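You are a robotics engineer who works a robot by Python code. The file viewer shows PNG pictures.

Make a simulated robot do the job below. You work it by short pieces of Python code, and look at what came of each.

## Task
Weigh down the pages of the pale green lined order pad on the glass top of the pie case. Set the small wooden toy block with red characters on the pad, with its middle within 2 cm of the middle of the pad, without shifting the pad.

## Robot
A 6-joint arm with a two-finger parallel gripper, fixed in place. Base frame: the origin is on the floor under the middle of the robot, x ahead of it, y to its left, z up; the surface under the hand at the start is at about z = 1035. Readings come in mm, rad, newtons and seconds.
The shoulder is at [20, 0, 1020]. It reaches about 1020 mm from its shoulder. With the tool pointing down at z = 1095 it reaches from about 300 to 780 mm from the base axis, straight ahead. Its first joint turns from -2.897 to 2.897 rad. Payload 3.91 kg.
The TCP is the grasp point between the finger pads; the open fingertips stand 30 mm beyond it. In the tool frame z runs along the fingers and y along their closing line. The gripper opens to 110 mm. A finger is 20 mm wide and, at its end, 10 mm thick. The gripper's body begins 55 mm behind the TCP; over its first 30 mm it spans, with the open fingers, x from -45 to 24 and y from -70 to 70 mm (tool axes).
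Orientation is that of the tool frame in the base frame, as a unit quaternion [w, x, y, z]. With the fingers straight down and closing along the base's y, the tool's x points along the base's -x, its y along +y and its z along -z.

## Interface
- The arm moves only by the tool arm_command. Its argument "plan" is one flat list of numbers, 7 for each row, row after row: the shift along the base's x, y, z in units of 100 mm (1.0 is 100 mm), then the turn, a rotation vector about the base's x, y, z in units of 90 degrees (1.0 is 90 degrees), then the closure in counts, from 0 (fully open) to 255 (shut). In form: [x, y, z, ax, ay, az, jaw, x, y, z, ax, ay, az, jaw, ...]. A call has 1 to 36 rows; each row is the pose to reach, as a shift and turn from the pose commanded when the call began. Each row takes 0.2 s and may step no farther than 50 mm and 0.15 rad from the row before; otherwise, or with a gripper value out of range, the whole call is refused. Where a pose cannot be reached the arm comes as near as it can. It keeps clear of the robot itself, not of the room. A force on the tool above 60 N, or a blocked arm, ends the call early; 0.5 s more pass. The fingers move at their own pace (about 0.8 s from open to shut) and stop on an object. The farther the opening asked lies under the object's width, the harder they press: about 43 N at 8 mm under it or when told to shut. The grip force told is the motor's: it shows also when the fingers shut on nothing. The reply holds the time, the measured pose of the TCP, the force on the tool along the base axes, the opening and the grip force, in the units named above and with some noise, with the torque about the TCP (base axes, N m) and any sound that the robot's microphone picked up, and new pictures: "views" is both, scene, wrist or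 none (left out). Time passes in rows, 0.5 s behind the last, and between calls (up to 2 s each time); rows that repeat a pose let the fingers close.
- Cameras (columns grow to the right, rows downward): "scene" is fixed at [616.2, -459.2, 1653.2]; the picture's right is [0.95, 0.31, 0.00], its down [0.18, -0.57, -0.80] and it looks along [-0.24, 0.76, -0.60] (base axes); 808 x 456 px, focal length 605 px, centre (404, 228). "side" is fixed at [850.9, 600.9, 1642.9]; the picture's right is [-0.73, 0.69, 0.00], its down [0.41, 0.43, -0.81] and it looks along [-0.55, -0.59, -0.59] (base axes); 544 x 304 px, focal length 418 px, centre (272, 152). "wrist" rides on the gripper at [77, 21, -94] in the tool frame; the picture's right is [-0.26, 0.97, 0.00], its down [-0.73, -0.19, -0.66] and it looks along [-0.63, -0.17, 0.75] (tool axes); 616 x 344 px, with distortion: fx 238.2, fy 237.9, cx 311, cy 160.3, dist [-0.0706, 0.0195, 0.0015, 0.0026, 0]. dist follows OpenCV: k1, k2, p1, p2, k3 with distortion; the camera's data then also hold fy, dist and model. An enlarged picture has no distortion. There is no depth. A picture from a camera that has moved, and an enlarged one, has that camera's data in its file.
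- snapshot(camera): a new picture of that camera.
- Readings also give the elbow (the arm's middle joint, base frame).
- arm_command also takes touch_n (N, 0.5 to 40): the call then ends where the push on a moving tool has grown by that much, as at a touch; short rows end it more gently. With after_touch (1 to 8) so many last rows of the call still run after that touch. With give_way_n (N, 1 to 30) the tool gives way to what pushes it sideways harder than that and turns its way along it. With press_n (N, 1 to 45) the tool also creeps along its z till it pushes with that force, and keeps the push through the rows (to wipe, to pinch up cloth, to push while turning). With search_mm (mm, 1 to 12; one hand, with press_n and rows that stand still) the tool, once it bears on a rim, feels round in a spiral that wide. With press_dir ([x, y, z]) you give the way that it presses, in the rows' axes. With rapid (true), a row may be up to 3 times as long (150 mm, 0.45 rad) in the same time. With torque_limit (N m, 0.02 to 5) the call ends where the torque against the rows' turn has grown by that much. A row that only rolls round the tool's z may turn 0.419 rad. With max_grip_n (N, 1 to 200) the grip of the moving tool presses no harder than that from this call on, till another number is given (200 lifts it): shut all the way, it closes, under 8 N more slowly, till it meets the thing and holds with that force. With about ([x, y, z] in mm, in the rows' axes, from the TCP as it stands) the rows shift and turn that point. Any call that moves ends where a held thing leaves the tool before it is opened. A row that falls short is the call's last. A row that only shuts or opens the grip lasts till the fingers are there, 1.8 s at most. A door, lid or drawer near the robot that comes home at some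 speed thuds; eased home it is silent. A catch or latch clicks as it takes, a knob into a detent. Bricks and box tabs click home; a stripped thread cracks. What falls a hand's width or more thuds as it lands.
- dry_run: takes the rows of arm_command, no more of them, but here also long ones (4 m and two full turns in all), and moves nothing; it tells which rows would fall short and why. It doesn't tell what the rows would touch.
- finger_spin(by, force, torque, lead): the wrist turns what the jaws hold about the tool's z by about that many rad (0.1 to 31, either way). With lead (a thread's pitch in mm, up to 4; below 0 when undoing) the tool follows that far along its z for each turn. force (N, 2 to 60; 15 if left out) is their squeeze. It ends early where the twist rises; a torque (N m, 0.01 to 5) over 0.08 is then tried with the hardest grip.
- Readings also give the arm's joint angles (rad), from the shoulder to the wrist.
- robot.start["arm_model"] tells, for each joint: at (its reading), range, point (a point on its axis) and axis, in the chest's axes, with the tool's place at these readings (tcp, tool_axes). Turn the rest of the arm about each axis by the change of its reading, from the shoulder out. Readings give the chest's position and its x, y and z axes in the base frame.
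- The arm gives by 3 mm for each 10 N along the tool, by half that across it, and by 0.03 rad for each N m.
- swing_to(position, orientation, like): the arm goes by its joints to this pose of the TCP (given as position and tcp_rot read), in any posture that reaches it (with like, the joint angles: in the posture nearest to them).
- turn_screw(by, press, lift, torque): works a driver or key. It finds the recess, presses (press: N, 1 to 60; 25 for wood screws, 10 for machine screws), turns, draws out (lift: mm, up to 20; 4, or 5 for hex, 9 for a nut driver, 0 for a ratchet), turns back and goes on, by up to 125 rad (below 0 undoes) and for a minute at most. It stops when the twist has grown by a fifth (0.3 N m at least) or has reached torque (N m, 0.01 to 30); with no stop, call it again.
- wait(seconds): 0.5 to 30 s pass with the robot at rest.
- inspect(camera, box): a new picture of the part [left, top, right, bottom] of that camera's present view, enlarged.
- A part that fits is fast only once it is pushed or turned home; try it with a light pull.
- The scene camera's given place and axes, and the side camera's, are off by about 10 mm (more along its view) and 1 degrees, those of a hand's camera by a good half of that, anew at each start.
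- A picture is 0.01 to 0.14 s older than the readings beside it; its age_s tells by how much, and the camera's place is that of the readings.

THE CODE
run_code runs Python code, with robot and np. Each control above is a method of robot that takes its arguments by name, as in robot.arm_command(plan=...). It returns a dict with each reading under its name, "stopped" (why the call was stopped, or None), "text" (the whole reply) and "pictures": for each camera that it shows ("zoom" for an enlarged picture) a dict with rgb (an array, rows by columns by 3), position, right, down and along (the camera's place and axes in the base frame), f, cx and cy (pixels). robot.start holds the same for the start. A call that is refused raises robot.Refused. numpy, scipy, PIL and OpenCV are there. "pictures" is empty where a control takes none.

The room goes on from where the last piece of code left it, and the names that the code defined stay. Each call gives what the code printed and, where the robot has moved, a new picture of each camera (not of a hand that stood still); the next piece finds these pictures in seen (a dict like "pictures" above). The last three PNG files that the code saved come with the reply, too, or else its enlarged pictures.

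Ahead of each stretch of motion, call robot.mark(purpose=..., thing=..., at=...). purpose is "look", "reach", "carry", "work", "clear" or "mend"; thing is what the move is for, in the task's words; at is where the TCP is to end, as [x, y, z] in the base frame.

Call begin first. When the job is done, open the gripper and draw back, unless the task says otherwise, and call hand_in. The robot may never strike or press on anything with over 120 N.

Request:
begin()

```text
The code runs in /workdir/runs/start0.
time: 0.0
position: [267.9, 252.5, 1299.8]
tcp_rot: [0.0, 0.001, 1.0, 0.0]
force: [0.5, 0.1, 0.0]
moment: [0.03, 0.01, -0.01]
finger_gap: 110.2
grasp_force: 0.1
joint angles: [-0.796, -0.028, 0.0, 1.36, 0.0, 1.81, 0.798]
elbow: [-9.6, -29.2, 1438.0]
chest position: [-0.3, 1.4, 1020.9]
chest axes: [[1.0, 0.0, 0.0], [0.0, 1.0, 0.0], [0.0, 0.0, 1.0]]
at 0 s; pictures: scene, wrist, side
```

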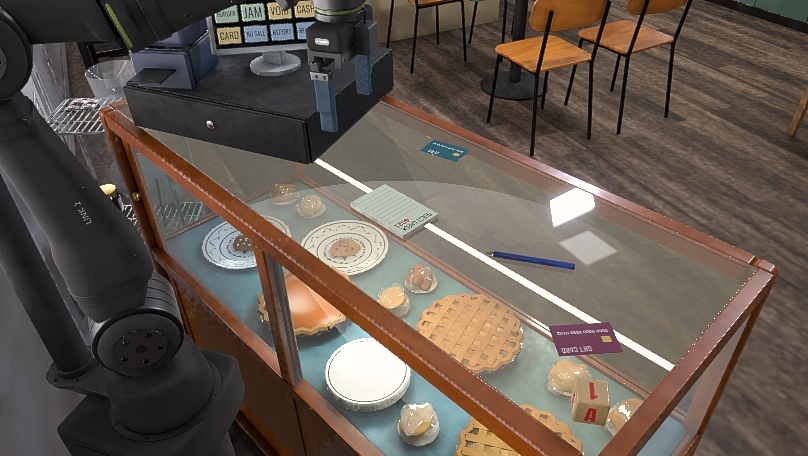

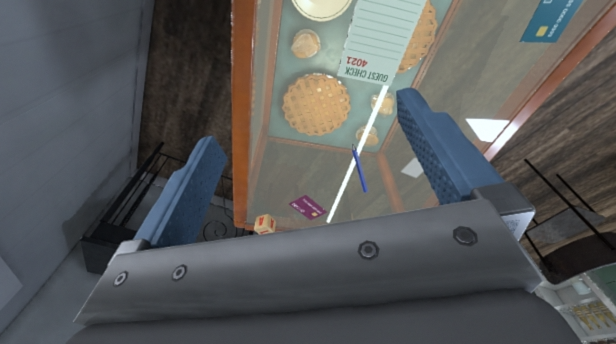

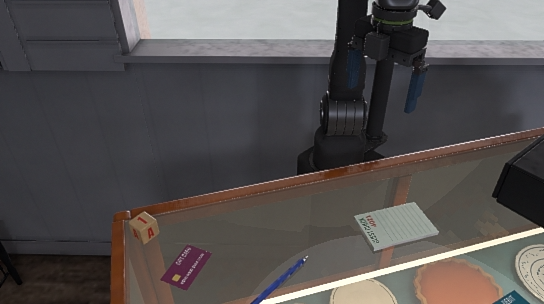

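```python
import numpy as np
from PIL import Image
print(robot.start.keys())
for k,v in robot.start['pictures'].items():
    print(k,{a:b for a,b in v.items() if a!='rgb'})
print(robot.start['arm_model'])
Z={}
Z['sb']=robot.inspect(camera='scene',box=[540,360,640,440])['pictures']['zoom']
Z['sp']=robot.inspect(camera='scene',box=[335,170,455,250])['pictures']['zoom']
Z['db']=robot.inspect(camera='side',box=[105,195,195,260])['pictures']['zoom']
for k,v in Z.items():
    print(k,v['rgb'].shape,{a:b for a,b in v.items() if a!='rgb'})
```

```text
dict_keys(['stopped', 'text', 'time', 'position', 'tcp_rot', 'force', 'moment', 'finger_gap', 'grasp_force', 'joint angles', 'elbow', 'chest position', 'chest axes', 'pictures', 'arm_model'])
scene {'position': array([ 616.2, -459.2, 1653.2]), 'right': array([0.9523, 0.3051, 0.    ]), 'down': array([ 0.1834, -0.5725, -0.7991]), 'along': array([-0.2438,  0.761 , -0.6011]), 'f': 605.0, 'cx': 404.0, 'cy': 228.0, 'age_s': 0.117}
wrist {'position': array([ 191. ,  272.5, 1392.8]), 'right': array([0.2589, 0.9659, 0.0013]), 'down': array([ 0.7287, -0.1963,  0.6561]), 'along': array([ 0.634 , -0.1689, -0.7547]), 'f': 238.2, 'cx': 311.0, 'cy': 160.3, 'fy': 237.9, 'dist': array([-0.0706,  0.0195,  0.0015,  0.0026,  0.    ]), 'model': 'radial', 'age_s': 0.123}
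side {'position': array([ 850.9,  600.9, 1642.9]), 'right': array([-0.7278,  0.6858,  0.    ]), 'down': array([ 0.4066,  0.4315, -0.8053]), 'along': array([-0.5523, -0.586 , -0.5929]), 'f': 417.6, 'cx': 272.0, 'cy': 152.0, 'age_s': 0.109}
{'at': [-0.79587, -0.02758, 0.0, 1.35874, 0.0, 1.80921, 0.79727], 'range': [[-2.86234, 2.86234], [-1.46608, 2.05949], [0.0, 0.0], [0.03491, 2.6529], [-2.86234, 2.86234], [-2.00713, 2.00713], [-3.00197, 3.00197]], 'point': [[20.0, 0.0, -170.0], [20.0, 0.0, 0.0], [17.6, -2.5, 126.0], [-9.1, -29.7, 419.0], [82.9, 64.2, 420.2], [267.8, 253.0, 484.8], [267.8, 253.1, 414.8]], 'axis': [[0.0, 0.0, -1.0], [-0.7144, 0.6997, 0.0], [0.0, 0.0, 0.0], [-0.7144, 0.6997, 0.0], [0.6797, 0.694, 0.2373], [-0.7145, 0.6997, 0.0001], [0.0008, 0.0009, -1.0]], 'slides': [False, False, False, False, False, False, False], 'tcp': [268.0, 253.2, 279.8], 'tool_axes': [[-1.0, 0.0014, -0.0008], [0.0014, 1.0, 0.0009], [0.0008, 0.0009, -1.0]]}
sb (456, 808, 3) {'position': array([ 616.2, -459.2, 1653.2]), 'right': array([0.9523, 0.3051, 0.    ]), 'down': array([ 0.1834, -0.5725, -0.7991]), 'along': array([-0.2438,  0.761 , -0.6011]), 'f': 3448.7, 'cx': -656.2, 'cy': -752.4, 'age_s': 0.117}
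sp (456, 808, 3) {'position': array([ 616.2, -459.2, 1653.2]), 'right': array([0.9523, 0.3051, 0.    ]), 'down': array([ 0.1834, -0.5725, -0.7991]), 'along': array([-0.2438,  0.761 , -0.6011]), 'f': 3448.7, 'cx': 455.3, 'cy': 330.6, 'age_s': 0.117}
db (304, 544, 3) {'position': array([ 850.9,  600.9, 1642.9]), 'right': array([-0.7278,  0.6858,  0.    ]), 'down': array([ 0.4066,  0.4315, -0.8053]), 'along': array([-0.5523, -0.586 , -0.5929]), 'f': 1953.2, 'cx': 842.6, 'cy': -201.1, 'age_s': 0.109}
at 0 s; pictures: 002_zoom.png, 003_zoom.png, 004_zoom.png
```

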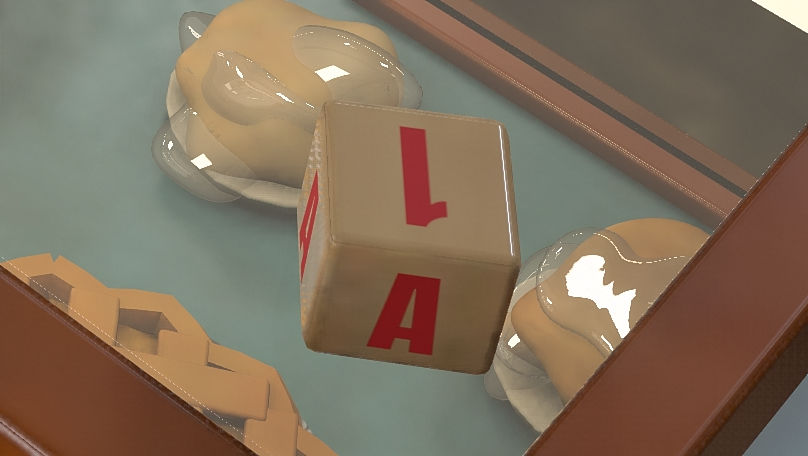

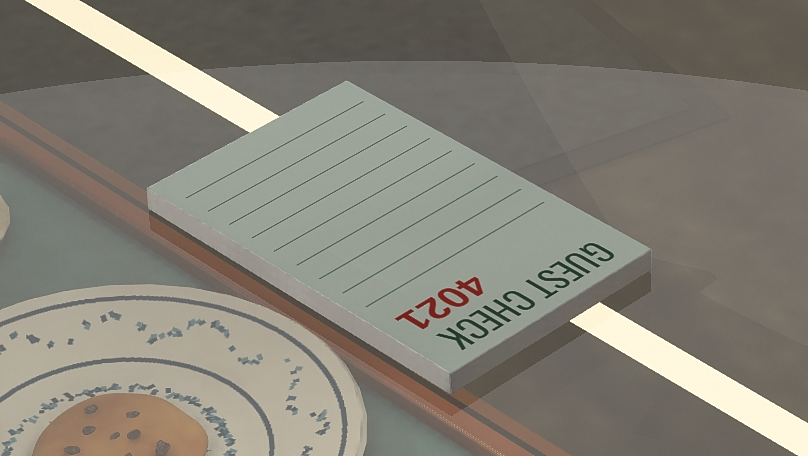

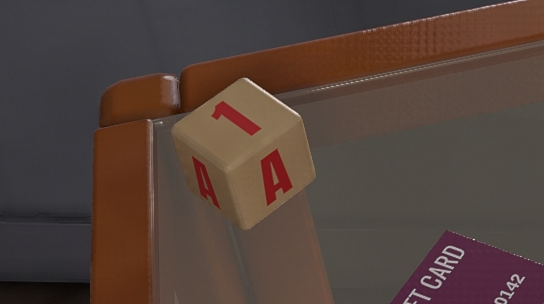

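```python
Z['dp']=robot.inspect(camera='side',box=[345,192,450,258])['pictures']['zoom']
Z['wp']=robot.inspect(camera='wrist',box=[300,0,470,100])['pictures']['zoom']
Z['wb']=robot.inspect(camera='wrist',box=[230,185,340,245])['pictures']['zoom']
for k in ['dp','wp','wb']:
    v=Z[k];print(k,v['rgb'].shape,{a:b for a,b in v.items() if a!='rgb'})
```

```text
dp (304, 544, 3) {'position': array([ 850.9,  600.9, 1642.9]), 'right': array([-0.7278,  0.6858,  0.    ]), 'down': array([ 0.4066,  0.4315, -0.8053]), 'along': array([-0.5523, -0.586 , -0.5929]), 'f': 1923.6, 'cx': -306.1, 'cy': -184.2, 'age_s': 0.109}
wp (346, 616, 3) {'position': array([ 191. ,  272.5, 1392.8]), 'right': array([0.2589, 0.9659, 0.0013]), 'down': array([ 0.7287, -0.1963,  0.6561]), 'along': array([ 0.634 , -0.1689, -0.7547]), 'f': 760.3, 'cx': 60.6, 'cy': 540.3, 'age_s': 0.123}
wb (346, 616, 3) {'position': array([ 191. ,  272.5, 1392.8]), 'right': array([0.2589, 0.9659, 0.0013]), 'down': array([ 0.7287, -0.1963,  0.6561]), 'along': array([ 0.634 , -0.1689, -0.7547]), 'f': 1312.9, 'cx': 455.1, 'cy': -132.8, 'age_s': 0.123}
at 0 s; pictures: 005_zoom.png, 006_zoom.png, 007_zoom.png
```

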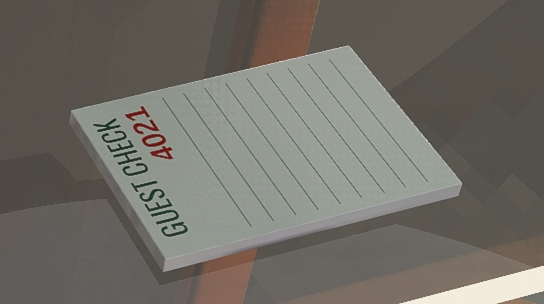

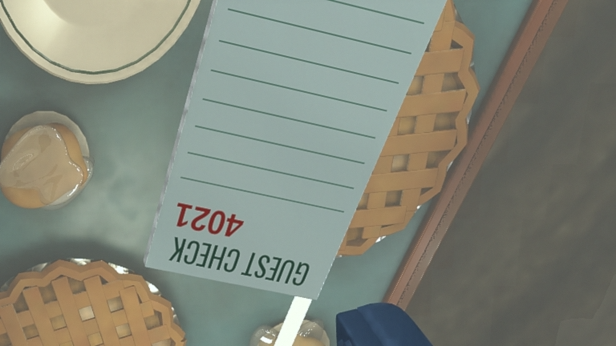

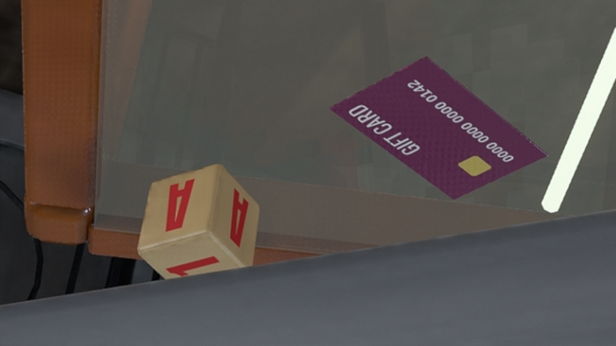

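```python
np.set_printoptions(precision=1,suppress=True)
def ray(c,u,v):
    d=c['right']*(u-c['cx'])/c['f']+c['down']*(v-c['cy'])/c.get('fy',c['f'])+c['along']
    return np.array(c['position'],float),d/np.linalg.norm(d)
def onz(c,u,v,z):
    p,d=ray(c,u,v);return p+d*(z-p[2])/d[2]
def tri(*obs):
    A=np.zeros((3,3));b=np.zeros(3);rs=[ray(*o) for o in obs]
    for p,d in rs:
        M=np.eye(3)-np.outer(d,d);A+=M;b+=M@p
    x=np.linalg.solve(A,b)
    return x,[round(float(np.linalg.norm(np.cross(x-p,d))),1) for p,d in rs]
ps=dict(A=(347,81),B=(651,250),C=(451,374),D=(147,188))
pd_=dict(A=(461,182),B=(164,259),C=(70,111),D=(349,45))
pw=dict(B=(317,299),C=(146,266))
for k in 'ABCD':
    print(k,tri((Z['sp'],*ps[k]),(Z['dp'],*pd_[k])), onz(Z['sp'],*ps[k],1044), onz(Z['dp'],*pd_[k],1044), onz(Z['wp'],*pw[k],1044) if k in pw else '')
bs=[(328,100),(505,122),(519,265),(331,243)]
bd=[(245,77),(302,117),(230,168),(172,127)]
for z in (1065,1070,1075):
    print(z,[onz(Z['sb'],*p,z) for p in bs]); print(z,[onz(Z['db'],*p,z) for p in bd])
```

```text
A (array([ 284.8,  422.5, 1064.6]), [19.2, 19.2]) [ 294.4  429.9 1044. ] [ 236.8  416.  1044. ] 
B (array([ 400.3,  363.2, 1062.2]), [19.3, 19.3]) [ 413.2  368.9 1044. ] [ 361.2  355.5 1044. ] [ 368.6  351.9 1044. ]
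C (array([ 361.5,  289.2, 1060.4]), [19.0, 19.0]) [ 374.3  291.8 1044. ] [ 322.5  278.5 1044. ] [ 331.8  276.2 1044. ]
D (array([ 245.3,  349.2, 1062.7]), [19.0, 19.0]) [ 255.3  353.1 1044. ] [ 197.3  339.2 1044. ] 
1065 [array([ 670.2,   61.2, 1065. ]), array([ 706.5,   66.7, 1065. ]), array([ 711. ,   30.1, 1065. ]), array([ 674. ,   23.9, 1065. ])]
1065 [array([ 629. ,    1.1, 1065. ]), array([ 623.7,   37.8, 1065. ]), array([ 659.2,   42.8, 1065. ]), array([ 665.1,    6.5, 1065. ])]
1070 [array([ 669.7,   56.8, 1070. ]), array([ 705.7,   62.2, 1070. ]), array([ 710.2,   25.9, 1070. ]), array([ 673.5,   19.8, 1070. ])]
1070 [array([ 630.9,    6.3, 1070. ]), array([ 625.7,   42.6, 1070. ]), array([ 660.8,   47.6, 1070. ]), array([ 666.7,   11.6, 1070. ])]
1075 [array([ 669.3,   52.4, 1075. ]), array([ 704.9,   57.8, 1075. ]), array([ 709.3,   21.7, 1075. ]), array([ 673. ,   15.7, 1075. ])]
1075 [array([ 632.8,   11.5, 1075. ]), array([ 627.6,   47.5, 1075. ]), array([ 662.5,   52.5, 1075. ]), array([ 668.3,   16.8, 1075. ])]
at 0 s; pictures: none, as the robot has not moved
```

```python
Z['sf']=robot.inspect(camera='scene',box=[280,40,410,140])['pictures']['zoom']
Z['df']=robot.inspect(camera='side',box=[320,30,460,120])['pictures']['zoom']
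Z['dc']=robot.inspect(camera='side',box=[140,230,320,304])['pictures']['zoom']
def proj(c,P):
    d=np.array(P,float)-c['position'];z=d@c['along']
    return np.array([c['cx']+c['f']*(d@c['right'])/z,c['cy']+c.get('fy',c['f'])*(d@c['down'])/z])
T=np.array(robot.start['position'])
for s in (-1,1):
    for dx in (-10,10):
        for dy in (55,65):
            P=T+[dx,s*dy,-30]
            print(P,proj(Z['sf'],P),proj(Z['df'],P))
```

```text
[ 257.9  197.5 1269.8] [197.7 400.7] [151.8 206. ]
[ 257.9  187.5 1269.8] [182.8 415.9] [137.5 199.8]
[ 277.9  197.5 1269.8] [259.5 410.4] [129.2 217.9]
[ 277.9  187.5 1269.8] [245.1 425.8] [114.9 211.5]
[ 257.9  307.5 1269.8] [344.6 250.3] [324.3 280.4]
[ 257.9  317.5 1269.8] [356.6 238. ] [341.6 287.9]
[ 277.9  307.5 1269.8] [401.4 258.3] [302.4 294.6]
[ 277.9  317.5 1269.8] [413.  245.9] [319.7 302.2]
at 0 s; pictures: 008_zoom.png, 009_zoom.png, 010_zoom.png
```

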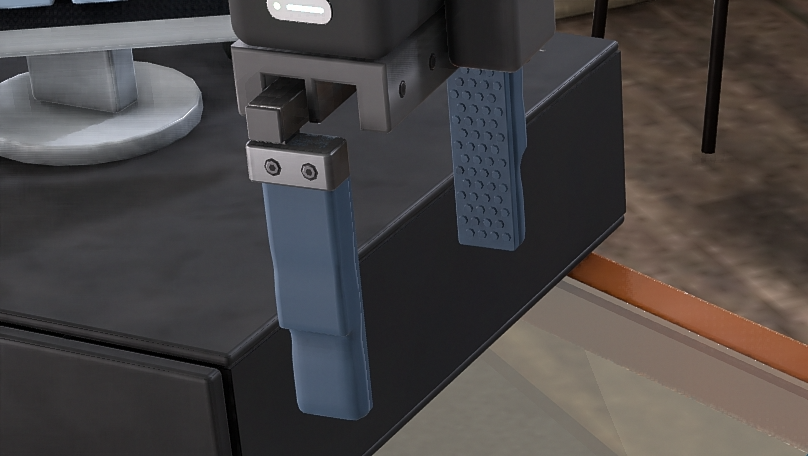

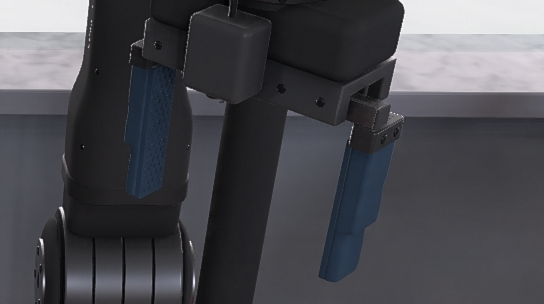

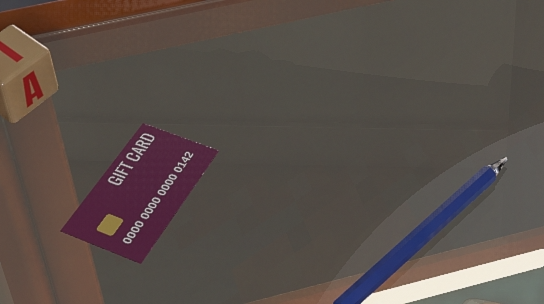

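```python
Z['sc']=robot.inspect(camera='scene',box=[470,235,690,365])['pictures']['zoom']
Z['wc']=robot.inspect(camera='wrist',box=[280,135,400,225])['pictures']['zoom']
Z['sr']=robot.inspect(camera='scene',box=[480,330,720,456])['pictures']['zoom']
```

```text
at 0 s; pictures: 011_zoom.png, 012_zoom.png, 013_zoom.png
```

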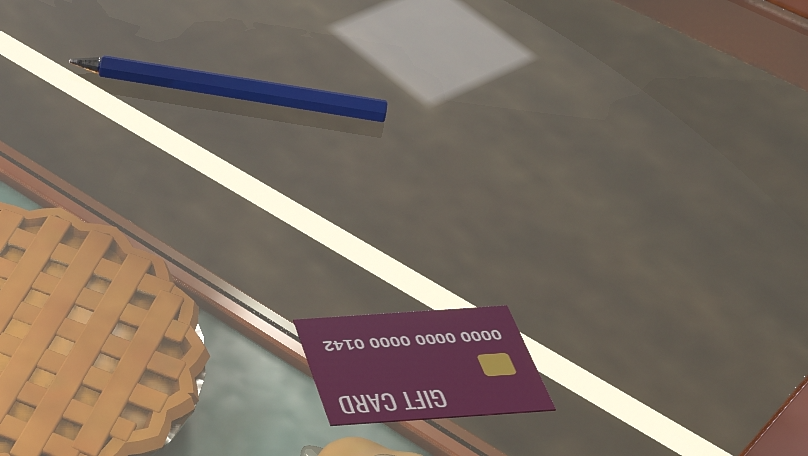

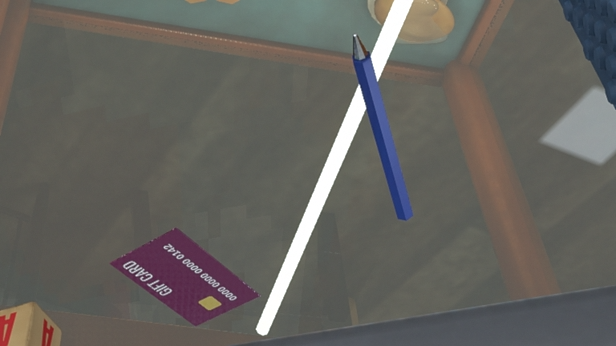

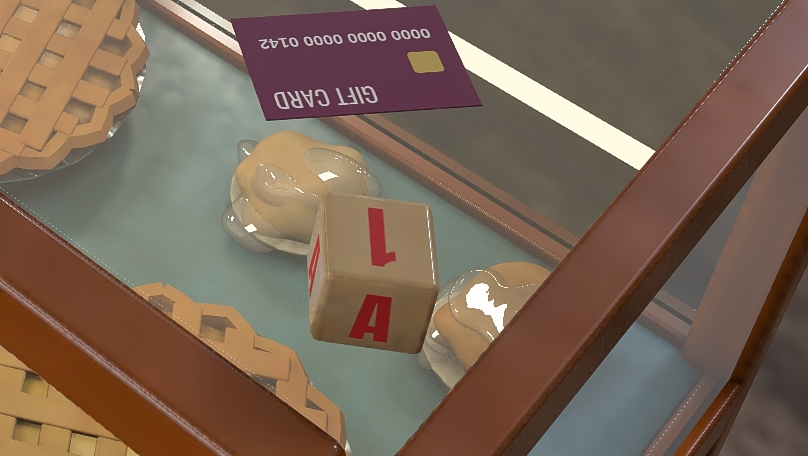

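```python
from scipy.optimize import least_squares
from scipy.spatial.transform import Rotation as R
def toolR(q): return R.from_quat([q[1],q[2],q[3],q[0]]).as_matrix()
Rt0=toolR(robot.start['tcp_rot'])
# observation: (camkind, picture, toolR or None, name, uv, sigma px)
OBS=[]
def add(kind,pic,pts,sig=2.0,Rt=None):
    for n,uv in pts.items(): OBS.append((kind,pic,Rt,n,np.array(uv,float),sig))
add('s',Z['sp'],{'p'+k:v for k,v in ps.items()})
add('d',Z['dp'],{'p'+k:v for k,v in pd_.items()})
add('w',Z['wp'],{'p'+k:v for k,v in pw.items()},Rt=Rt0)
add('s',Z['sp'],{'qC':(451,394),'qB':(651,270),'qD':(148,208)},3)
add('d',Z['dp'],{'qB':(165,272),'qA':(460,196)},3)
add('s',Z['sc'],dict(c1=(331,425),c2=(293,320),c3=(507,306),c4=(555,410),pt=(69,61),pe=(386,111)))
add('d',Z['dc'],dict(c1=(145,124),c2=(218,150),c3=(141,264),c4=(61,231),pt=(507,158)))
add('w',Z['wb'],dict(c1=(331,108),c2=(426,56),c3=(547,155),c4=(454,199)),Rt=Rt0)
add('w',Z['wc'],dict(pt=(355,35),pe=(405,217)),Rt=Rt0)
add('s',Z['sb'],dict(t1=(326,98),t2=(507,120),t3=(522,266),t4=(330,244),b4=(304,350),b3=(489,377)),4)
add('d',Z['db'],dict(t4=(245,76),t1=(303,117),t2=(230,168),t3=(170,127),b2=(245,231),b1=(317,178)),3)
add('w',Z['wb'],dict(t1=(209,232),t4=(136,249),b1=(219,163),b4=(151,182),b2=(260,205)),3,Rt0)
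FIX={}
def fx(n,dx,dy): FIX[n]=T+Rt0@np.array([-dx,dy,30.])
for n,dx,dy in [('f1',-10,-65),('f2',10,-65),('f3',10,-55),('f4',-10,-55),('f5',-10,55),('f6',10,55),('f7',10,65),('f8',-10,65)]: fx(n,dx,dy)
add('s',Z['sf'],dict(f1=(298,413),f2=(361,422),f3=(373,409),f5=(459,244),f6=(514,251),f7=(525,240)),4)
add('d',Z['df'],dict(f2=(128,193),f3=(141,199),f4=(162,187),f6=(319,277),f7=(335,283),f8=(356,268)),3)
def rz(a): return np.array([[np.cos(a),-np.sin(a),0],[np.sin(a),np.cos(a),0],[0,0,1]])
def unpack(x):
    cams={'s':x[0:6],'d':x[6:12],'w':x[12:18]}
    zg=x[18]; P=dict(FIX)
    px,py,pa,pl,pw_,ph=x[19:25]
    for k,(a,b) in dict(A=(-1,1),B=(1,1),C=(1,-1),D=(-1,-1)).items():
        p=np.array([px,py,zg])+rz(pa)@[a*pl/2,b*pw_/2,0];P['q'+k]=p;P['p'+k]=p+[0,0,ph]
    bx,by,ba,s=x[25:29]
    for k,(a,b) in {1:(-1,1),2:(1,1),3:(1,-1),4:(-1,-1)}.items():
        p=np.array([bx,by,zg])+rz(ba)@[a*s/2,b*s/2,0];P['b%d'%k]=p;P['t%d'%k]=p+[0,0,s]
    for i in range(4): P['c%d'%(i+1)]=np.array([x[29+2*i],x[30+2*i],zg+0.8])
    P['pt']=x[37:40];P['pe']=x[40:43]
    return cams,P
def corr(kind,pic,Rt,cams):
    e=cams[kind];c=dict(pic)
    if kind=='w': dp=Rt@e[:3];Rm=R.from_rotvec(Rt@e[3:]).as_matrix()
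    else: dp=e[:3];Rm=R.from_rotvec(e[3:]).as_matrix()
    c['position']=np.array(pic['position'])+dp
    for k in('right','down','along'): c[k]=Rm@pic[k]
    return c
def res(x):
    cams,P=unpack(x);r=[]
    for kind,pic,Rt,n,uv,sig in OBS:
        r+=list((proj(corr(kind,pic,Rt,cams),P[n])-uv)/sig)
    for k,sp_,sa in(('s',12,1.2),('d',12,1.2),('w',5,0.6)):
        r+=list(cams[k][:3]/sp_)+list(cams[k][3:]/np.radians(sa))
    r.append((x[18]-1035)/4)
    return np.array(r)
x0=np.r_[np.zeros(18),1035,290,350,-0.45,135,86,9,660,30,0.15,36,[600,90,580,140,660,170,680,120],470,260,1039,580,290,1039]
sol=least_squares(res,x0,x_scale='jac');X=sol.x
def report(sol):
    X=sol.x;sd=np.sqrt(np.diag(np.linalg.inv(sol.jac.T@sol.jac)))
    print('cost',sol.cost,len(sol.fun))
    for k,i in(('s',0),('d',6),('w',12)): print(k,X[i:i+3],np.degrees(X[i+3:i+6]).round(2).tolist())
    print('zg',X[18],sd[18]);print('pad',X[19:21],np.degrees(X[21]),X[22:25],sd[19:21]);print('block',X[25:27],np.degrees(X[27]),X[28],sd[25:27])
report(sol)
cams,P=unpack(X)
print([np.linalg.norm(P['c%d'%a]-P['c%d'%b]) for a,b in((1,2),(2,3),(3,4),(4,1))],P['pt'],P['pe'])
print([(o[0],o[3],(sol.fun[2*i:2*i+2]*o[5]).round(1).tolist()) for i,o in enumerate(OBS)])
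cs=corr('s',Z['sr'],None,cams)
for uv in [(0,190),(340,448),(400,452),(650,163)]: print('rim',onz(cs,*uv,X[18]+3))
```

```text
cost 9.823392174651408 141
s [-11.5   1.9  -2.2] [-0.42, 0.86, 1.39]
d [-1.3 -3.6 -2.7] [0.22, -0.72, 0.14]
w [-2.7  2.9  0.1] [-0.27, -0.14, 0.15]
zg 1034.6872190278107 1.9462619917867352
pad [294.7 348.4] -26.356122161075668 [135.   84.8   7.5] [1.4 1.3]
block [656.6  33.5] 8.673207020624387 36.535512500671764 [2.8 2.7]
[np.float64(53.043809815267515), np.float64(85.8512687811504), np.float64(53.476225440987356), np.float64(85.37449632915516)] [ 472.4  282.6 1039.5] [ 611.6  290.3 1040.8]
[('s', 'pA', [-0.8, -0.2]), ('s', 'pB', [0.6, 0.5]), ('s', 'pC', [-0.2, -0.1]), ('s', 'pD', [-0.4, -0.1]), ('d', 'pA', [0.8, 1.0]), ('d', 'pB', [1.5, 0.1]), ('d', 'pC', [1.1, -0.6]), ('d', 'pD', [-0.7, 0.4]), ('w', 'pB', [-0.1, 0.7]), ('w', 'pC', [0.4, 0.2]), ('s', 'qC', [0.2, 0.4]), ('s', 'qB', [0.1, 0.6]), ('s', 'qD', [0.3, -0.3]), ('d', 'qB', [-2.2, -0.5]), ('d', 'qA', [-2.5, -0.6]), ('s', 'c1', [0.1, -1.5]), ('s', 'c2', [0.2, 0.0]), ('s', 'c3', [0.0, -0.0]), ('s', 'c4', [0.2, -0.9]), ('s', 'pt', [0.7, -0.1]), ('s', 'pe', [0.4, -0.4]), ('d', 'c1', [-1.2, -1.0]), ('d', 'c2', [0.9, -0.3]), ('d', 'c3', [-0.2, -1.0]), ('d', 'c4', [-0.2, -0.6]), ('d', 'pt', [-0.8, -0.9]), ('w', 'c1', [-0.4, 0.1]), ('w', 'c2', [-0.2, 0.7]), ('w', 'c3', [0.7, 0.3]), ('w', 'c4', [-0.4, 0.4]), ('w', 'pt', [0.4, -1.1]), ('w', 'pe', [-0.5, -0.5]), ('s', 't1', [-1.2, 0.3]), ('s', 't2', [-1.2, 2.0]), ('s', 't3', [-1.2, 1.7]), ('s', 't4', [2.2, -2.2]), ('s', 'b4', [0.6, 1.8]), ('s', 'b3', [-1.9, 0.8]), ('d', 't4', [-0.3, -0.1]), ('d', 't1', [-0.2, -0.9]), ('d', 't2', [-1.8, 2.6]), ('d', 't3', [0.2, 1.0]), ('d', 'b2', [1.2, 2.2]), ('d', 'b1', [1.2, 0.4]), ('w', 't1', [-0.0, -0.5]), ('w',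 't4', [0.2, 2.3]), ('w', 'b1', [1.0, -2.1]), ('w', 'b4', [-0.6, -1.1]), ('w', 'b2', [0.2, -0.7]), ('s', 'f1', [0.1, -0.7]), ('s', 'f2', [-0.5, 0.1]), ('s', 'f3', [1.6, -2.4]), ('s', 'f5', [-1.6, 1.4]), ('s', 'f6', [0.4, 2.1]), ('s', 'f7', [0.9, 0.6]), ('d', 'f2', [-0.7, -0.4]), ('d', 'f3', [0.8, -0.0]), ('d', 'f4', [2.6, -0.1]), ('d', 'f6', [-2.0, -1.3]), ('d', 'f7', [-0.4, 0.4]), ('d', 'f8', [0.6, 0.8])]
rim [ 522.8   40.4 1037.7]
rim [ 654.9  -28.8 1037.7]
rim [ 673.9  -24.  1037.7]
rim [ 752.6  130.2 1037.7]
at 0 s; pictures: none, as the robot has not moved
```

```python
cS=corr('s',robot.start['pictures']['scene'],None,cams);cD=corr('d',robot.start['pictures']['side'],None,cams)
cf=corr('s',Z['sf'],None,cams)
print('till bottom near',onz(cS,311,163,1038),'far',onz(cf,624,220,1038))
for z in (1110,1120,1130,1140): print(z,onz(cf,230,365,z),onz(cf,618,43,z))
print('side',onz(cD,493,199,1038))
from scipy.spatial.transform import Slerp
def jaw(gap): return float(np.clip(255*(1-gap/110),0,255))
def smooth(t): return t*t*(3-2*t)
def rows_from(path,yaws,jaws,p0,y0):
    out=[]
    for p,a,j in zip(path,yaws,jaws):
        out+=list((np.array(p)-p0)/100)+[0,0,(a-y0)/90,j]
    return [float(v) for v in out]
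def bez(pts,n,ease=True):
    pts=np.array(pts,float);ts=np.linspace(0,1,400);c=[]
    for t in ts:
        q=pts
        while len(q)>1:q=q[:-1]*(1-t)+q[1:]*t
        c.append(q[0])
    c=np.array(c);s=np.r_[0,np.cumsum(np.linalg.norm(np.diff(c,axis=0),axis=1))];s/=s[-1]
    u=np.arange(1,n+1)/n;u=smooth(u) if ease else u
    return np.array([np.interp(u,s,c[:,i]) for i in range(3)]).T,u
p0=np.array([268.,253.,1300.]);H=np.array([656.6,33.5,1135.])
path,u=bez([p0,[520,110,1275],[656.6,33.5,1215],H],17)
print(np.linalg.norm(np.diff(np.vstack([p0,path]),axis=0),axis=1))
plan1=rows_from(path,8.7*u,[jaw(110-44*k) for k in u],p0,0)
print(robot.dry_run(plan=plan1)['text'])
```

```text
till bottom near [  84.9  450.  1038. ] far [ 119.8  828.1 1038. ]
1110 [  65.9  488.1 1110. ] [  96.5  888.6 1110. ]
1120 [  75.8  470.7 1120. ] [ 105.9  863.8 1120. ]
1130 [  85.8  453.2 1130. ] [ 115.3  838.9 1130. ]
1140 [  95.7  435.7 1140. ] [ 124.7  814.  1140. ]
side [  85.1  446.5 1038. ]
[ 5.  14.2 22.2 28.9 34.4 38.7 41.8 43.6 44.2 43.6 41.8 38.7 34.4 28.8
 22.1 14.2  5. ]
every row is in reach
at 0 s; pictures: scene, wrist, side
```

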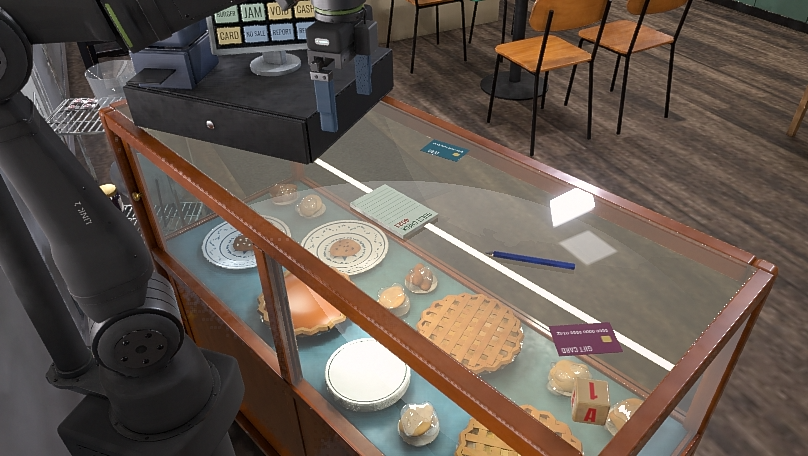

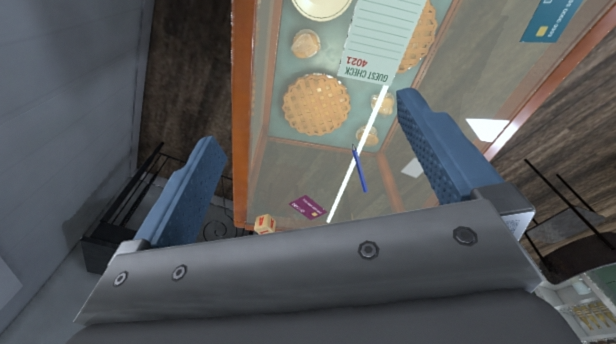

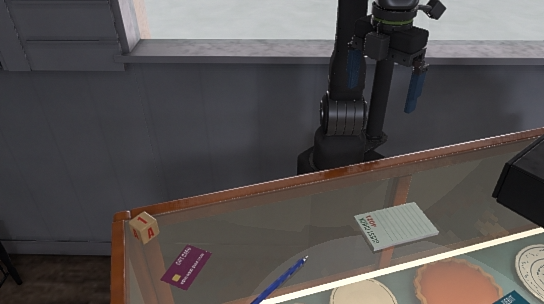

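```python
robot.mark(purpose='reach',thing='small wooden toy block with red characters',at=[656.6,33.5,1073])
r1=robot.arm_command(plan=plan1,views='both')
print(r1['text'])
Rt1=toolR(r1['tcp_rot'])
w1=r1['pictures']['wrist']
cw=corr('w',w1,Rt1,cams)
print({k:proj(cw,P[k]) for k in ['t1','t2','t3','t4','b1','b4']})
```

```text
time: 4.2
position: [656.6, 33.2, 1135.2]
tcp_rot: [0.001, -0.078, 0.997, 0.003]
force: [0.5, -0.2, -0.1]
moment: [0.0, -0.02, 0.01]
finger_gap: 65.9
grasp_force: 0.1
joint angles: [-0.051, 0.67, 0.0, 0.894, 0.005, 1.578, -0.105]
elbow: [257.6, 9.7, 1367.6]
joints allow a turn about the tool's z of: [2.967, -2.793]
chest position: [-0.3, 1.4, 1020.9]
chest axes: [[1.0, 0.0, 0.0], [0.0, 1.0, 0.0], [0.0, 0.0, 1.0]]
{'t1': array([323.3,  66.7]), 't2': array([334.2, 114.3]), 't3': array([287.8, 125.1]), 't4': array([270.7,  80.8]), 'b1': array([320.9,  49.6]), 'b4': array([276. ,  62.2])}
at 4 s; pictures: scene, wrist, side
```

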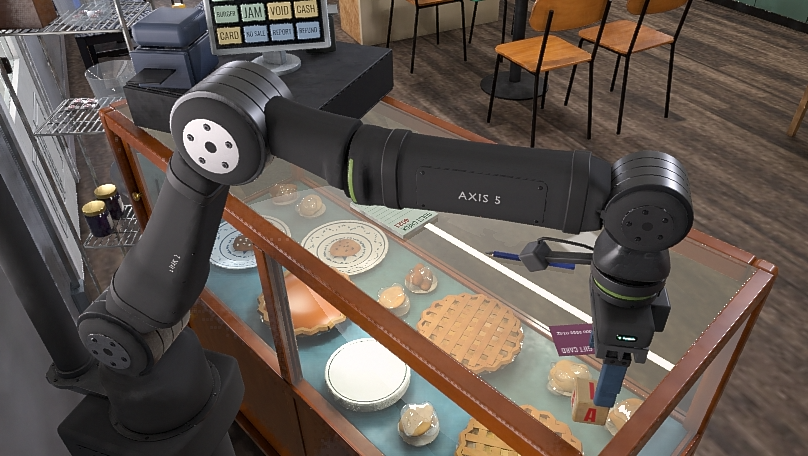

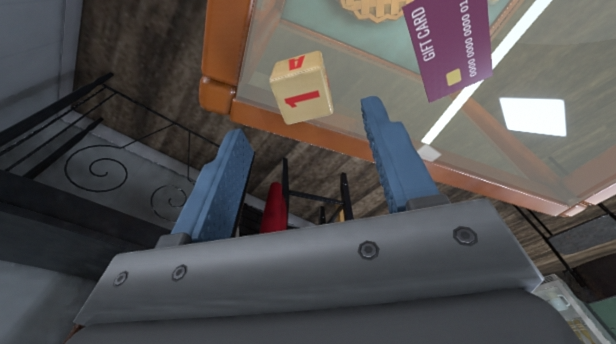

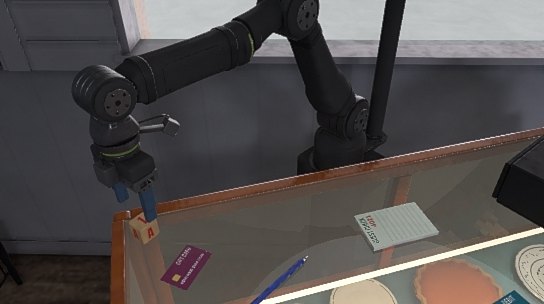

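```python
Z['w1']=robot.inspect(camera='wrist',box=[230,30,410,140])['pictures']['zoom']
Z['d1']=robot.inspect(camera='side',box=[85,175,205,255])['pictures']['zoom']
Z['s1']=robot.inspect(camera='scene',box=[540,345,680,435])['pictures']['zoom']
cw=corr('w',Z['w1'],Rt1,cams)
print({k:proj(cw,P[k]) for k in ['t1','t2','t3','t4','b1','b4']})
T1=np.array(r1['position'])
for nm,kind in(('d1','d'),('s1','s')):
    c=corr(kind,Z[nm],None,cams)
    print(nm,[(a,b,proj(c,T1+Rt1@[a,b,30])) for a in(-10,10) for b in(-43,-33,33,43)])
```

```text
{'t1': array([318. , 124.1]), 't2': array([350.9, 268.3]), 't3': array([210.7, 301.2]), 't4': array([158.7, 167.1]), 'b1': array([310.8,  72.3]), 'b4': array([175. , 110.5])}
d1 [(-10, -43, array([175.8,  99. ])), (-10, -33, array([188.4, 107.7])), (-10, 33, array([275.7, 167.9])), (-10, 43, array([289.6, 177.5])), (10, -43, array([209.9,  76.7])), (10, -33, array([222.5,  85.1])), (10, 33, array([309.8, 143.3])), (10, 43, array([323.7, 152.6]))]
s1 [(-10, -43, array([407.5, 306.7])), (-10, -33, array([403.3, 267.9])), (-10, 33, array([378.1,  33.5])), (-10, 43, array([374.5,   1. ])), (10, -43, array([309.9, 293.8])), (10, -33, array([306.9, 255.4])), (10, 33, array([288.7,  22.9])), (10, 43, array([286.2,  -9.4]))]
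at 4 s; pictures: 018_zoom.png, 019_zoom.png, 020_zoom.png
```

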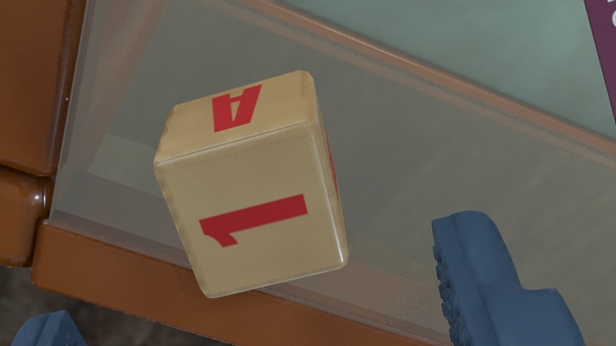

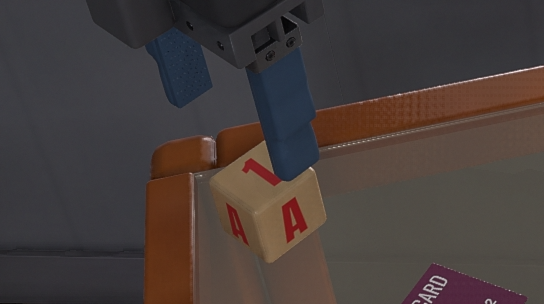

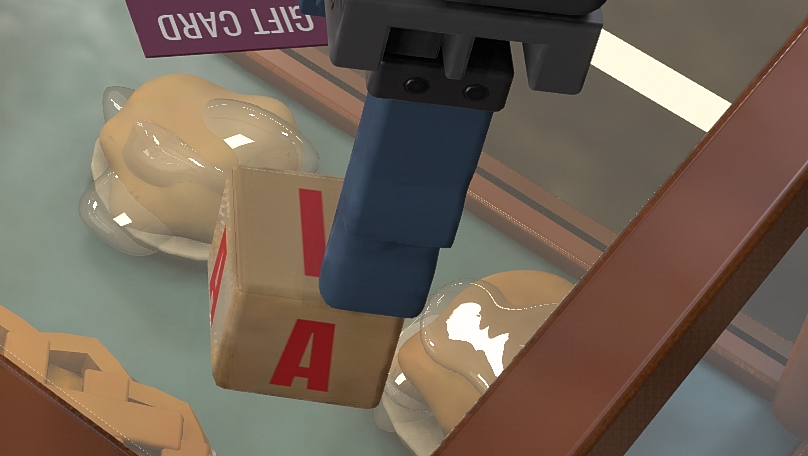

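```python
add('w',Z['w1'],dict(t1=(314,120),t2=(348,266),t3=(207,300),t4=(153,163),b1=(310,69),b4=(173,105)),2.5,Rt1)
for n,a,b in [('g1',-10,-43),('g2',10,-43),('g3',-10,-33),('g4',10,-33),('g5',-10,33),('g6',-10,43),('g7',10,43)]: FIX[n]=T1+Rt1@[a,b,30]
add('s',Z['s1'],dict(g1=(419,320),g2=(320,307)),5)
add('d',Z['d1'],dict(g1=(168,100),g3=(180,109),g4=(213,85),g5=(272,173),g6=(285,183),g7=(320,159)),3)
sol=least_squares(res,X,x_scale='jac');X=sol.x;report(sol);cams,P=unpack(X)
print([(o[0],o[3],(sol.fun[2*i:2*i+2]*o[5]).round(1).tolist()) for i,o in enumerate(OBS)][-14:])
```

```text
cost 15.276294840493149 169
s [-13.5   5.9  -5.3] [-0.37, 0.89, 1.38]
d [-4.  -8.8 -2.7] [0.45, -0.77, -0.04]
w [-2.3  5.4  2.1] [-0.05, -0.25, 0.3]
zg 1036.052813841153 0.7793763738314391
pad [294.2 348.6] -26.42685778404157 [134.4  84.3   7.3] [0.9 0.9]
block [654.   34.7] 8.456307645977462 36.248898380039535 [0.5 0.7]
[('w', 't1', [1.3, -0.2]), ('w', 't2', [0.8, 0.3]), ('w', 't3', [-0.1, -0.7]), ('w', 't4', [0.8, 0.1]), ('w', 'b1', [-1.1, -1.5]), ('w', 'b4', [-1.5, 1.1]), ('s', 'g1', [0.3, -1.8]), ('s', 'g2', [0.8, -1.7]), ('d', 'g1', [1.1, 1.5]), ('d', 'g3', [1.8, 1.3]), ('d', 'g4', [3.2, 2.5]), ('d', 'g5', [-2.1, -1.8]), ('d', 'g6', [-1.1, -2.1]), ('d', 'g7', [-1.7, -3.3])]
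at 4 s; pictures: none, as the robot has not moved
```

```python
G=np.array([654.2,34.8,1074.])
robot.mark(purpose='reach',thing='small wooden toy block with red characters',at=G.tolist())
path,u=bez([H,[G[0],G[1],1115],G],5)
path=list(path)+[G]
plan=rows_from(path,[8.5]*6,[jaw(66)]*5+[255],H,8.7)
r2=robot.arm_command(plan=plan,max_grip_n=25,views='both')
print(r2['text'])
```

```text
time: 6.9
position: [655.1, 34.2, 1072.5]
tcp_rot: [0.0, -0.072, 0.997, -0.001]
force: [0.6, -0.6, -0.1]
moment: [-0.01, 0.02, 0.0]
finger_gap: 37.2
grasp_force: 24.2
joint angles: [-0.054, 0.688, 0.0, 1.023, -0.002, 1.431, -0.091]
elbow: [264.0, 14.1, 1363.6]
joints allow a turn about the tool's z of: [2.967, -2.793]
chest position: [-0.3, 1.4, 1020.9]
chest axes: [[1.0, 0.0, 0.0], [0.0, 1.0, 0.0], [0.0, 0.0, 1.0]]
at 7 s; pictures: scene, wrist, side
```

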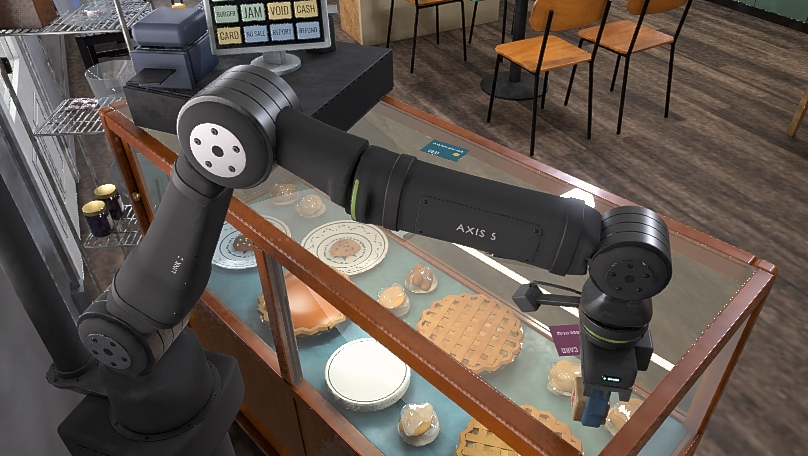

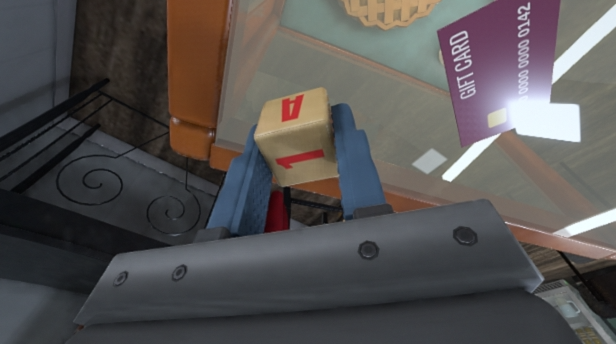

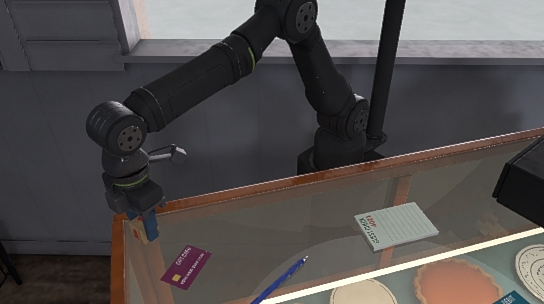

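```python
D=np.array([294.6,348.4,1094.])
path,u=bez([G,G+[0,0,125],D+[0,0,110],D],19)
frac=np.clip(np.linalg.norm(path[:,:2]-G[:2],axis=1)/np.linalg.norm(D[:2]-G[:2]),0,1)
yaws=8.5+(63.6-8.5)*frac
print(np.linalg.norm(np.diff(np.vstack([G,path]),axis=0),axis=1).max(),np.diff(yaws).max(),path[:,2])
plan=rows_from(path,yaws,[255]*len(path),G,8.5)
dr=robot.dry_run(plan=plan)['text'];print(dr)
if 'every row is in reach' in dr:
    robot.mark(purpose='carry',thing='small wooden toy block with red characters',at=[D[0],D[1],1080])
    r3=robot.arm_command(plan=plan,views='both');print(r3['text'])
```

```text
42.967013339454596 4.959342391807468 [1078.4 1090.5 1107.3 1124.4 1139.2 1151.3 1160.5 1167.1 1171.  1172.4
 1171.2 1167.5 1161.1 1152.1 1140.2 1125.7 1110.3 1098.4 1094. ]
every row is in reach
time: 9.8
position: [440.6, 219.2, 1171.3]
tcp_rot: [0.003, -0.348, 0.937, 0.001]
force: [0.9, -1.4, 0.9]
moment: [0.06, 0.05, 0.0]
finger_gap: 19.1
grasp_force: 0.0
joint angles: [-0.478, 0.253, 0.0, 1.386, 0.0, 1.496, -0.23]
elbow: [87.4, 37.9, 1434.4]
joints allow a turn about the tool's z of: [3.142, -2.618]
chest position: [-0.0, 1.1, 1020.9]
chest axes: [[1.0, 0.0001, -0.0004], [-0.0001, 1.0, 0.0004], [0.0004, -0.0004, 1.0]]
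stopped in row 12: the held thing left the tool; the commanded pose is now the measured one
at 10 s; pictures: scene, wrist, side
```

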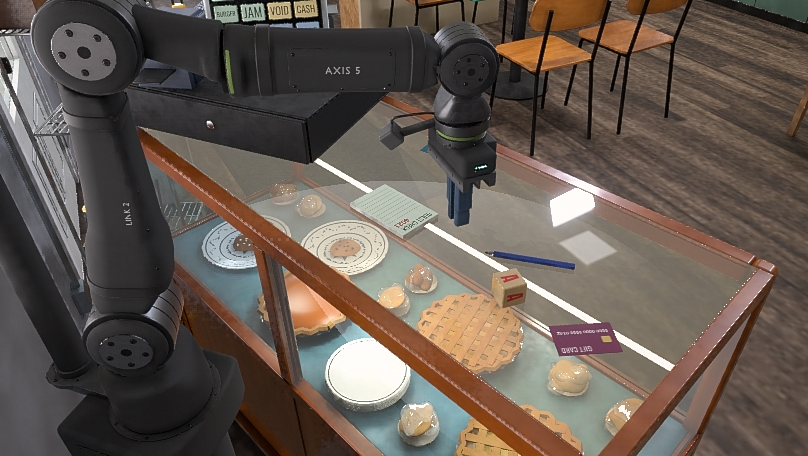

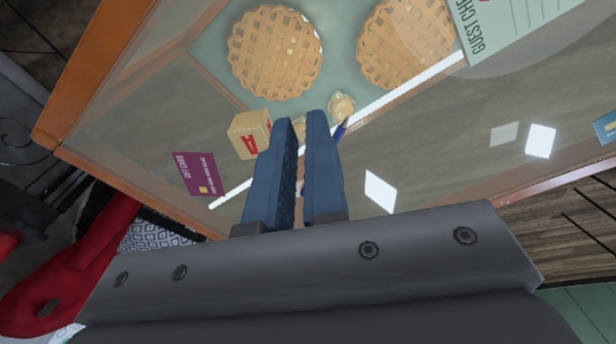

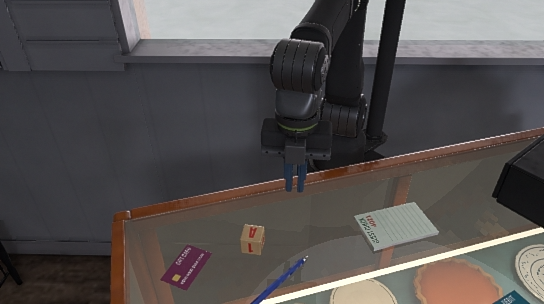

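```python
Z['s3']=robot.inspect(camera='scene',box=[455,245,575,320])['pictures']['zoom']
Z['d3']=robot.inspect(camera='side',box=[210,212,310,272])['pictures']['zoom']
Z['w3']=robot.inspect(camera='wrist',box=[200,90,360,190])['pictures']['zoom']
Rt3=toolR(r3['tcp_rot']);T3=np.array(r3['position'])
```

```text
at 10 s; pictures: 026_zoom.png, 027_zoom.png, 028_zoom.png
```

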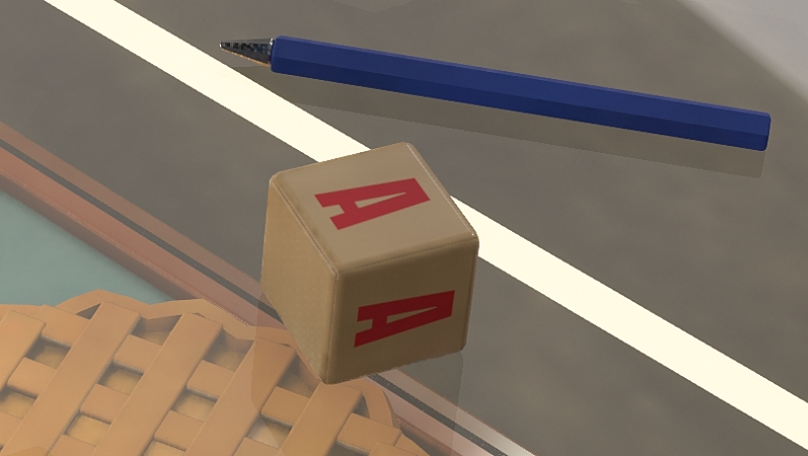

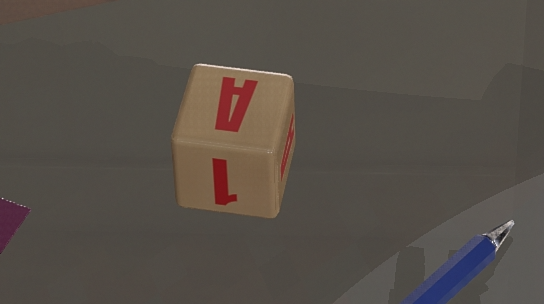

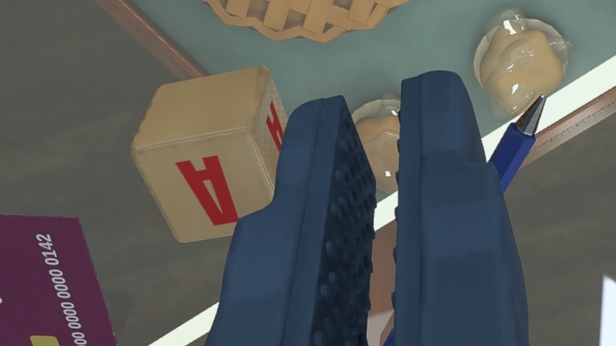

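```python
ob=[(corr('s',Z['s3'],None,cams),dict(t1=(270,176),t2=(410,141),t3=(481,241),t4=(338,273),b4=(326,386),b3=(466,348),b1=(261,285))),
(corr('d',Z['d3'],None,cams),dict(t3=(171,139),t2=(275,152),t1=(294,75),t4=(195,63),b3=(178,209),b2=(277,220))),
(corr('w',Z['w3'],Rt3,cams),dict(t4=(131,148),t1=(252,128),t3=(178,243),b4=(160,86),b1=(266,65)))]
def cube(x):
    Q={}
    for k,(a,b) in {1:(-1,1),2:(1,1),3:(1,-1),4:(-1,-1)}.items():
        p=np.array([x[0],x[1],x[4]])+rz(x[2])@[a*x[3]/2,b*x[3]/2,0];Q['b%d'%k]=p-[0,0,x[3]/2];Q['t%d'%k]=p+[0,0,x[3]/2]
    return Q
def fitcube(ob,x0):
    f=lambda x:np.concatenate([(proj(c,cube(x)[k])-uv)/c['f']*np.linalg.norm(c['position']-[x[0],x[1],x[4]]) for c,d in ob for k,uv in d.items()])
    s=least_squares(f,x0,x_scale='jac');print('cube',s.x[:2],'yaw',np.degrees(s.x[2]),'size',s.x[3],'zc',s.x[4],'res mm',s.fun);return s.x
B2=fitcube(ob,[520,190,0.6,36,1054])
c=ob[0][0];print('pen',proj(c,P['pt']),proj(c,P['pe']),P['pt'],P['pe'])
print('card c2',proj(ob[1][0],P['c2']),P['c2'],P['c1'])
# silhouette width in side view: left edge of face '1' and right edge
for s in (36,37,38,39,40):
    Q=cube([B2[0],B2[1],B2[2],s,B2[4]]);print(s,proj(ob[1][0],Q['t3']),proj(ob[1][0],Q['t1']),proj(c,Q['b1']),proj(c,Q['t3']))
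Z['s3p']=robot.inspect(camera='scene',box=[335,170,455,250])['pictures']['zoom']
print('pad diff',np.abs(Z['s3p']['rgb'].astype(int)-Z['sp']['rgb']).mean())
```

```text
cube [525.4 197.6] yaw 36.828868976989796 size 36.12654475234434 zc 1054.1901342909505 res mm [ 0.2 -0.4  0.1  0.2 -0.2 -0.4 -0.3  0.2 -0.5  0.4 -0.5  1.2 -0.2  0.5
  1.   0.3  0.3  0.4  0.4  0.4  0.6  0.2  0.3 -0.6  0.3  0.3 -0.7  1.1
 -1.   0.8 -0.   0.3 -0.4  0.1  0.2  0.5]
pen [219.6  44.9] [768.5 131.1] [ 471.   282.9 1040.6] [ 609.3  290.3 1041.9]
card c2 [ 31.4 207.5] [ 589.4  158.2 1036.9] [ 610.5  109.8 1036.9]
36 [174.  139.7] [294.8  76.3] [260.3 287. ] [479.8 239.4]
37 [172.2 139.7] [296.4  74.5] [257.4 287.6] [483.  238.7]
38 [170.4 139.6] [298.   72.7] [254.5 288.2] [486.2 238. ]
39 [168.6 139.6] [299.6  70.9] [251.6 288.9] [489.4 237.3]
40 [166.8 139.5] [301.3  69.1] [248.7 289.5] [492.6 236.6]
pad diff 11.334102324706155
at 10 s; pictures: 029_zoom.png
```

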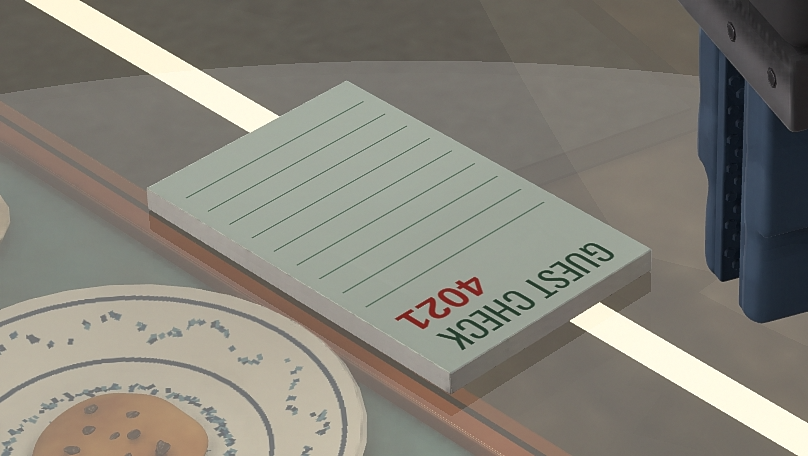

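```python
Rdown=np.diag([-1.,1,-1])
def rows_abs(path,yaws,jaws,p0,R0):
    out=[]
    for p,a,j in zip(path,yaws,jaws):
        rv=R.from_matrix(rz(np.radians(a))@Rdown@R0.T).as_rotvec()/(np.pi/2)
        out+=list((np.array(p)-p0)/100)+list(rv)+[j]
    return [float(v) for v in out]
G2=np.array([525.4,197.6,1072.5])
path,u=bez([T3,[G2[0],G2[1],1171],[G2[0],G2[1],1150],G2],10)
print(path)
yaws=list(40.7+(36.8-40.7)*np.clip(u*1.6,0,1))
plan=rows_abs(list(path),yaws,[jaw(68)]*10,T3,Rt3)
robot.mark(purpose='mend',thing='small wooden toy block with red characters',at=G2.tolist())
plan+=plan[-7:-1]+[255.]
r4=robot.arm_command(plan=plan,max_grip_n=200,views='both');print(r4['text'])
Z['w4']=robot.inspect(camera='wrist',box=[210,70,410,210])['pictures']['zoom']
Z['d4']=robot.inspect(camera='side',box=[200,195,310,265])['pictures']['zoom']
Z['s4']=robot.inspect(camera='scene',box=[455,245,575,320])['pictures']['zoom']
```

```text
[[ 445.   218.1 1171.3]
 [ 456.9  215.  1170.9]
 [ 474.5  210.6 1169.5]
 [ 495.3  205.3 1164.8]
 [ 514.3  200.4 1151.5]
 [ 522.9  198.2 1129.5]
 [ 525.   197.7 1107.5]
 [ 525.4  197.6 1089.4]
 [ 525.4  197.6 1077. ]
 [ 525.4  197.6 1072.5]]
time: 13.9
position: [525.9, 198.3, 1073.2]
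tcp_rot: [0.002, -0.316, 0.949, -0.001]
force: [0.4, 0.6, -0.1]
moment: [0.0, 0.01, 0.04]
finger_gap: 36.8
grasp_force: 42.3
joint angles: [-0.374, 0.469, 0.0, 1.356, -0.003, 1.312, -0.269]
elbow: [173.3, 57.8, 1405.8]
joints allow a turn about the tool's z of: [3.142, -2.618]
chest position: [-0.3, 1.4, 1020.9]
chest axes: [[1.0, 0.0, 0.0], [0.0, 1.0, 0.0], [0.0, 0.0, 1.0]]
at 14 s; pictures: scene, wrist, side, 031_zoom.png, 032_zoom.png, 033_zoom.png
```

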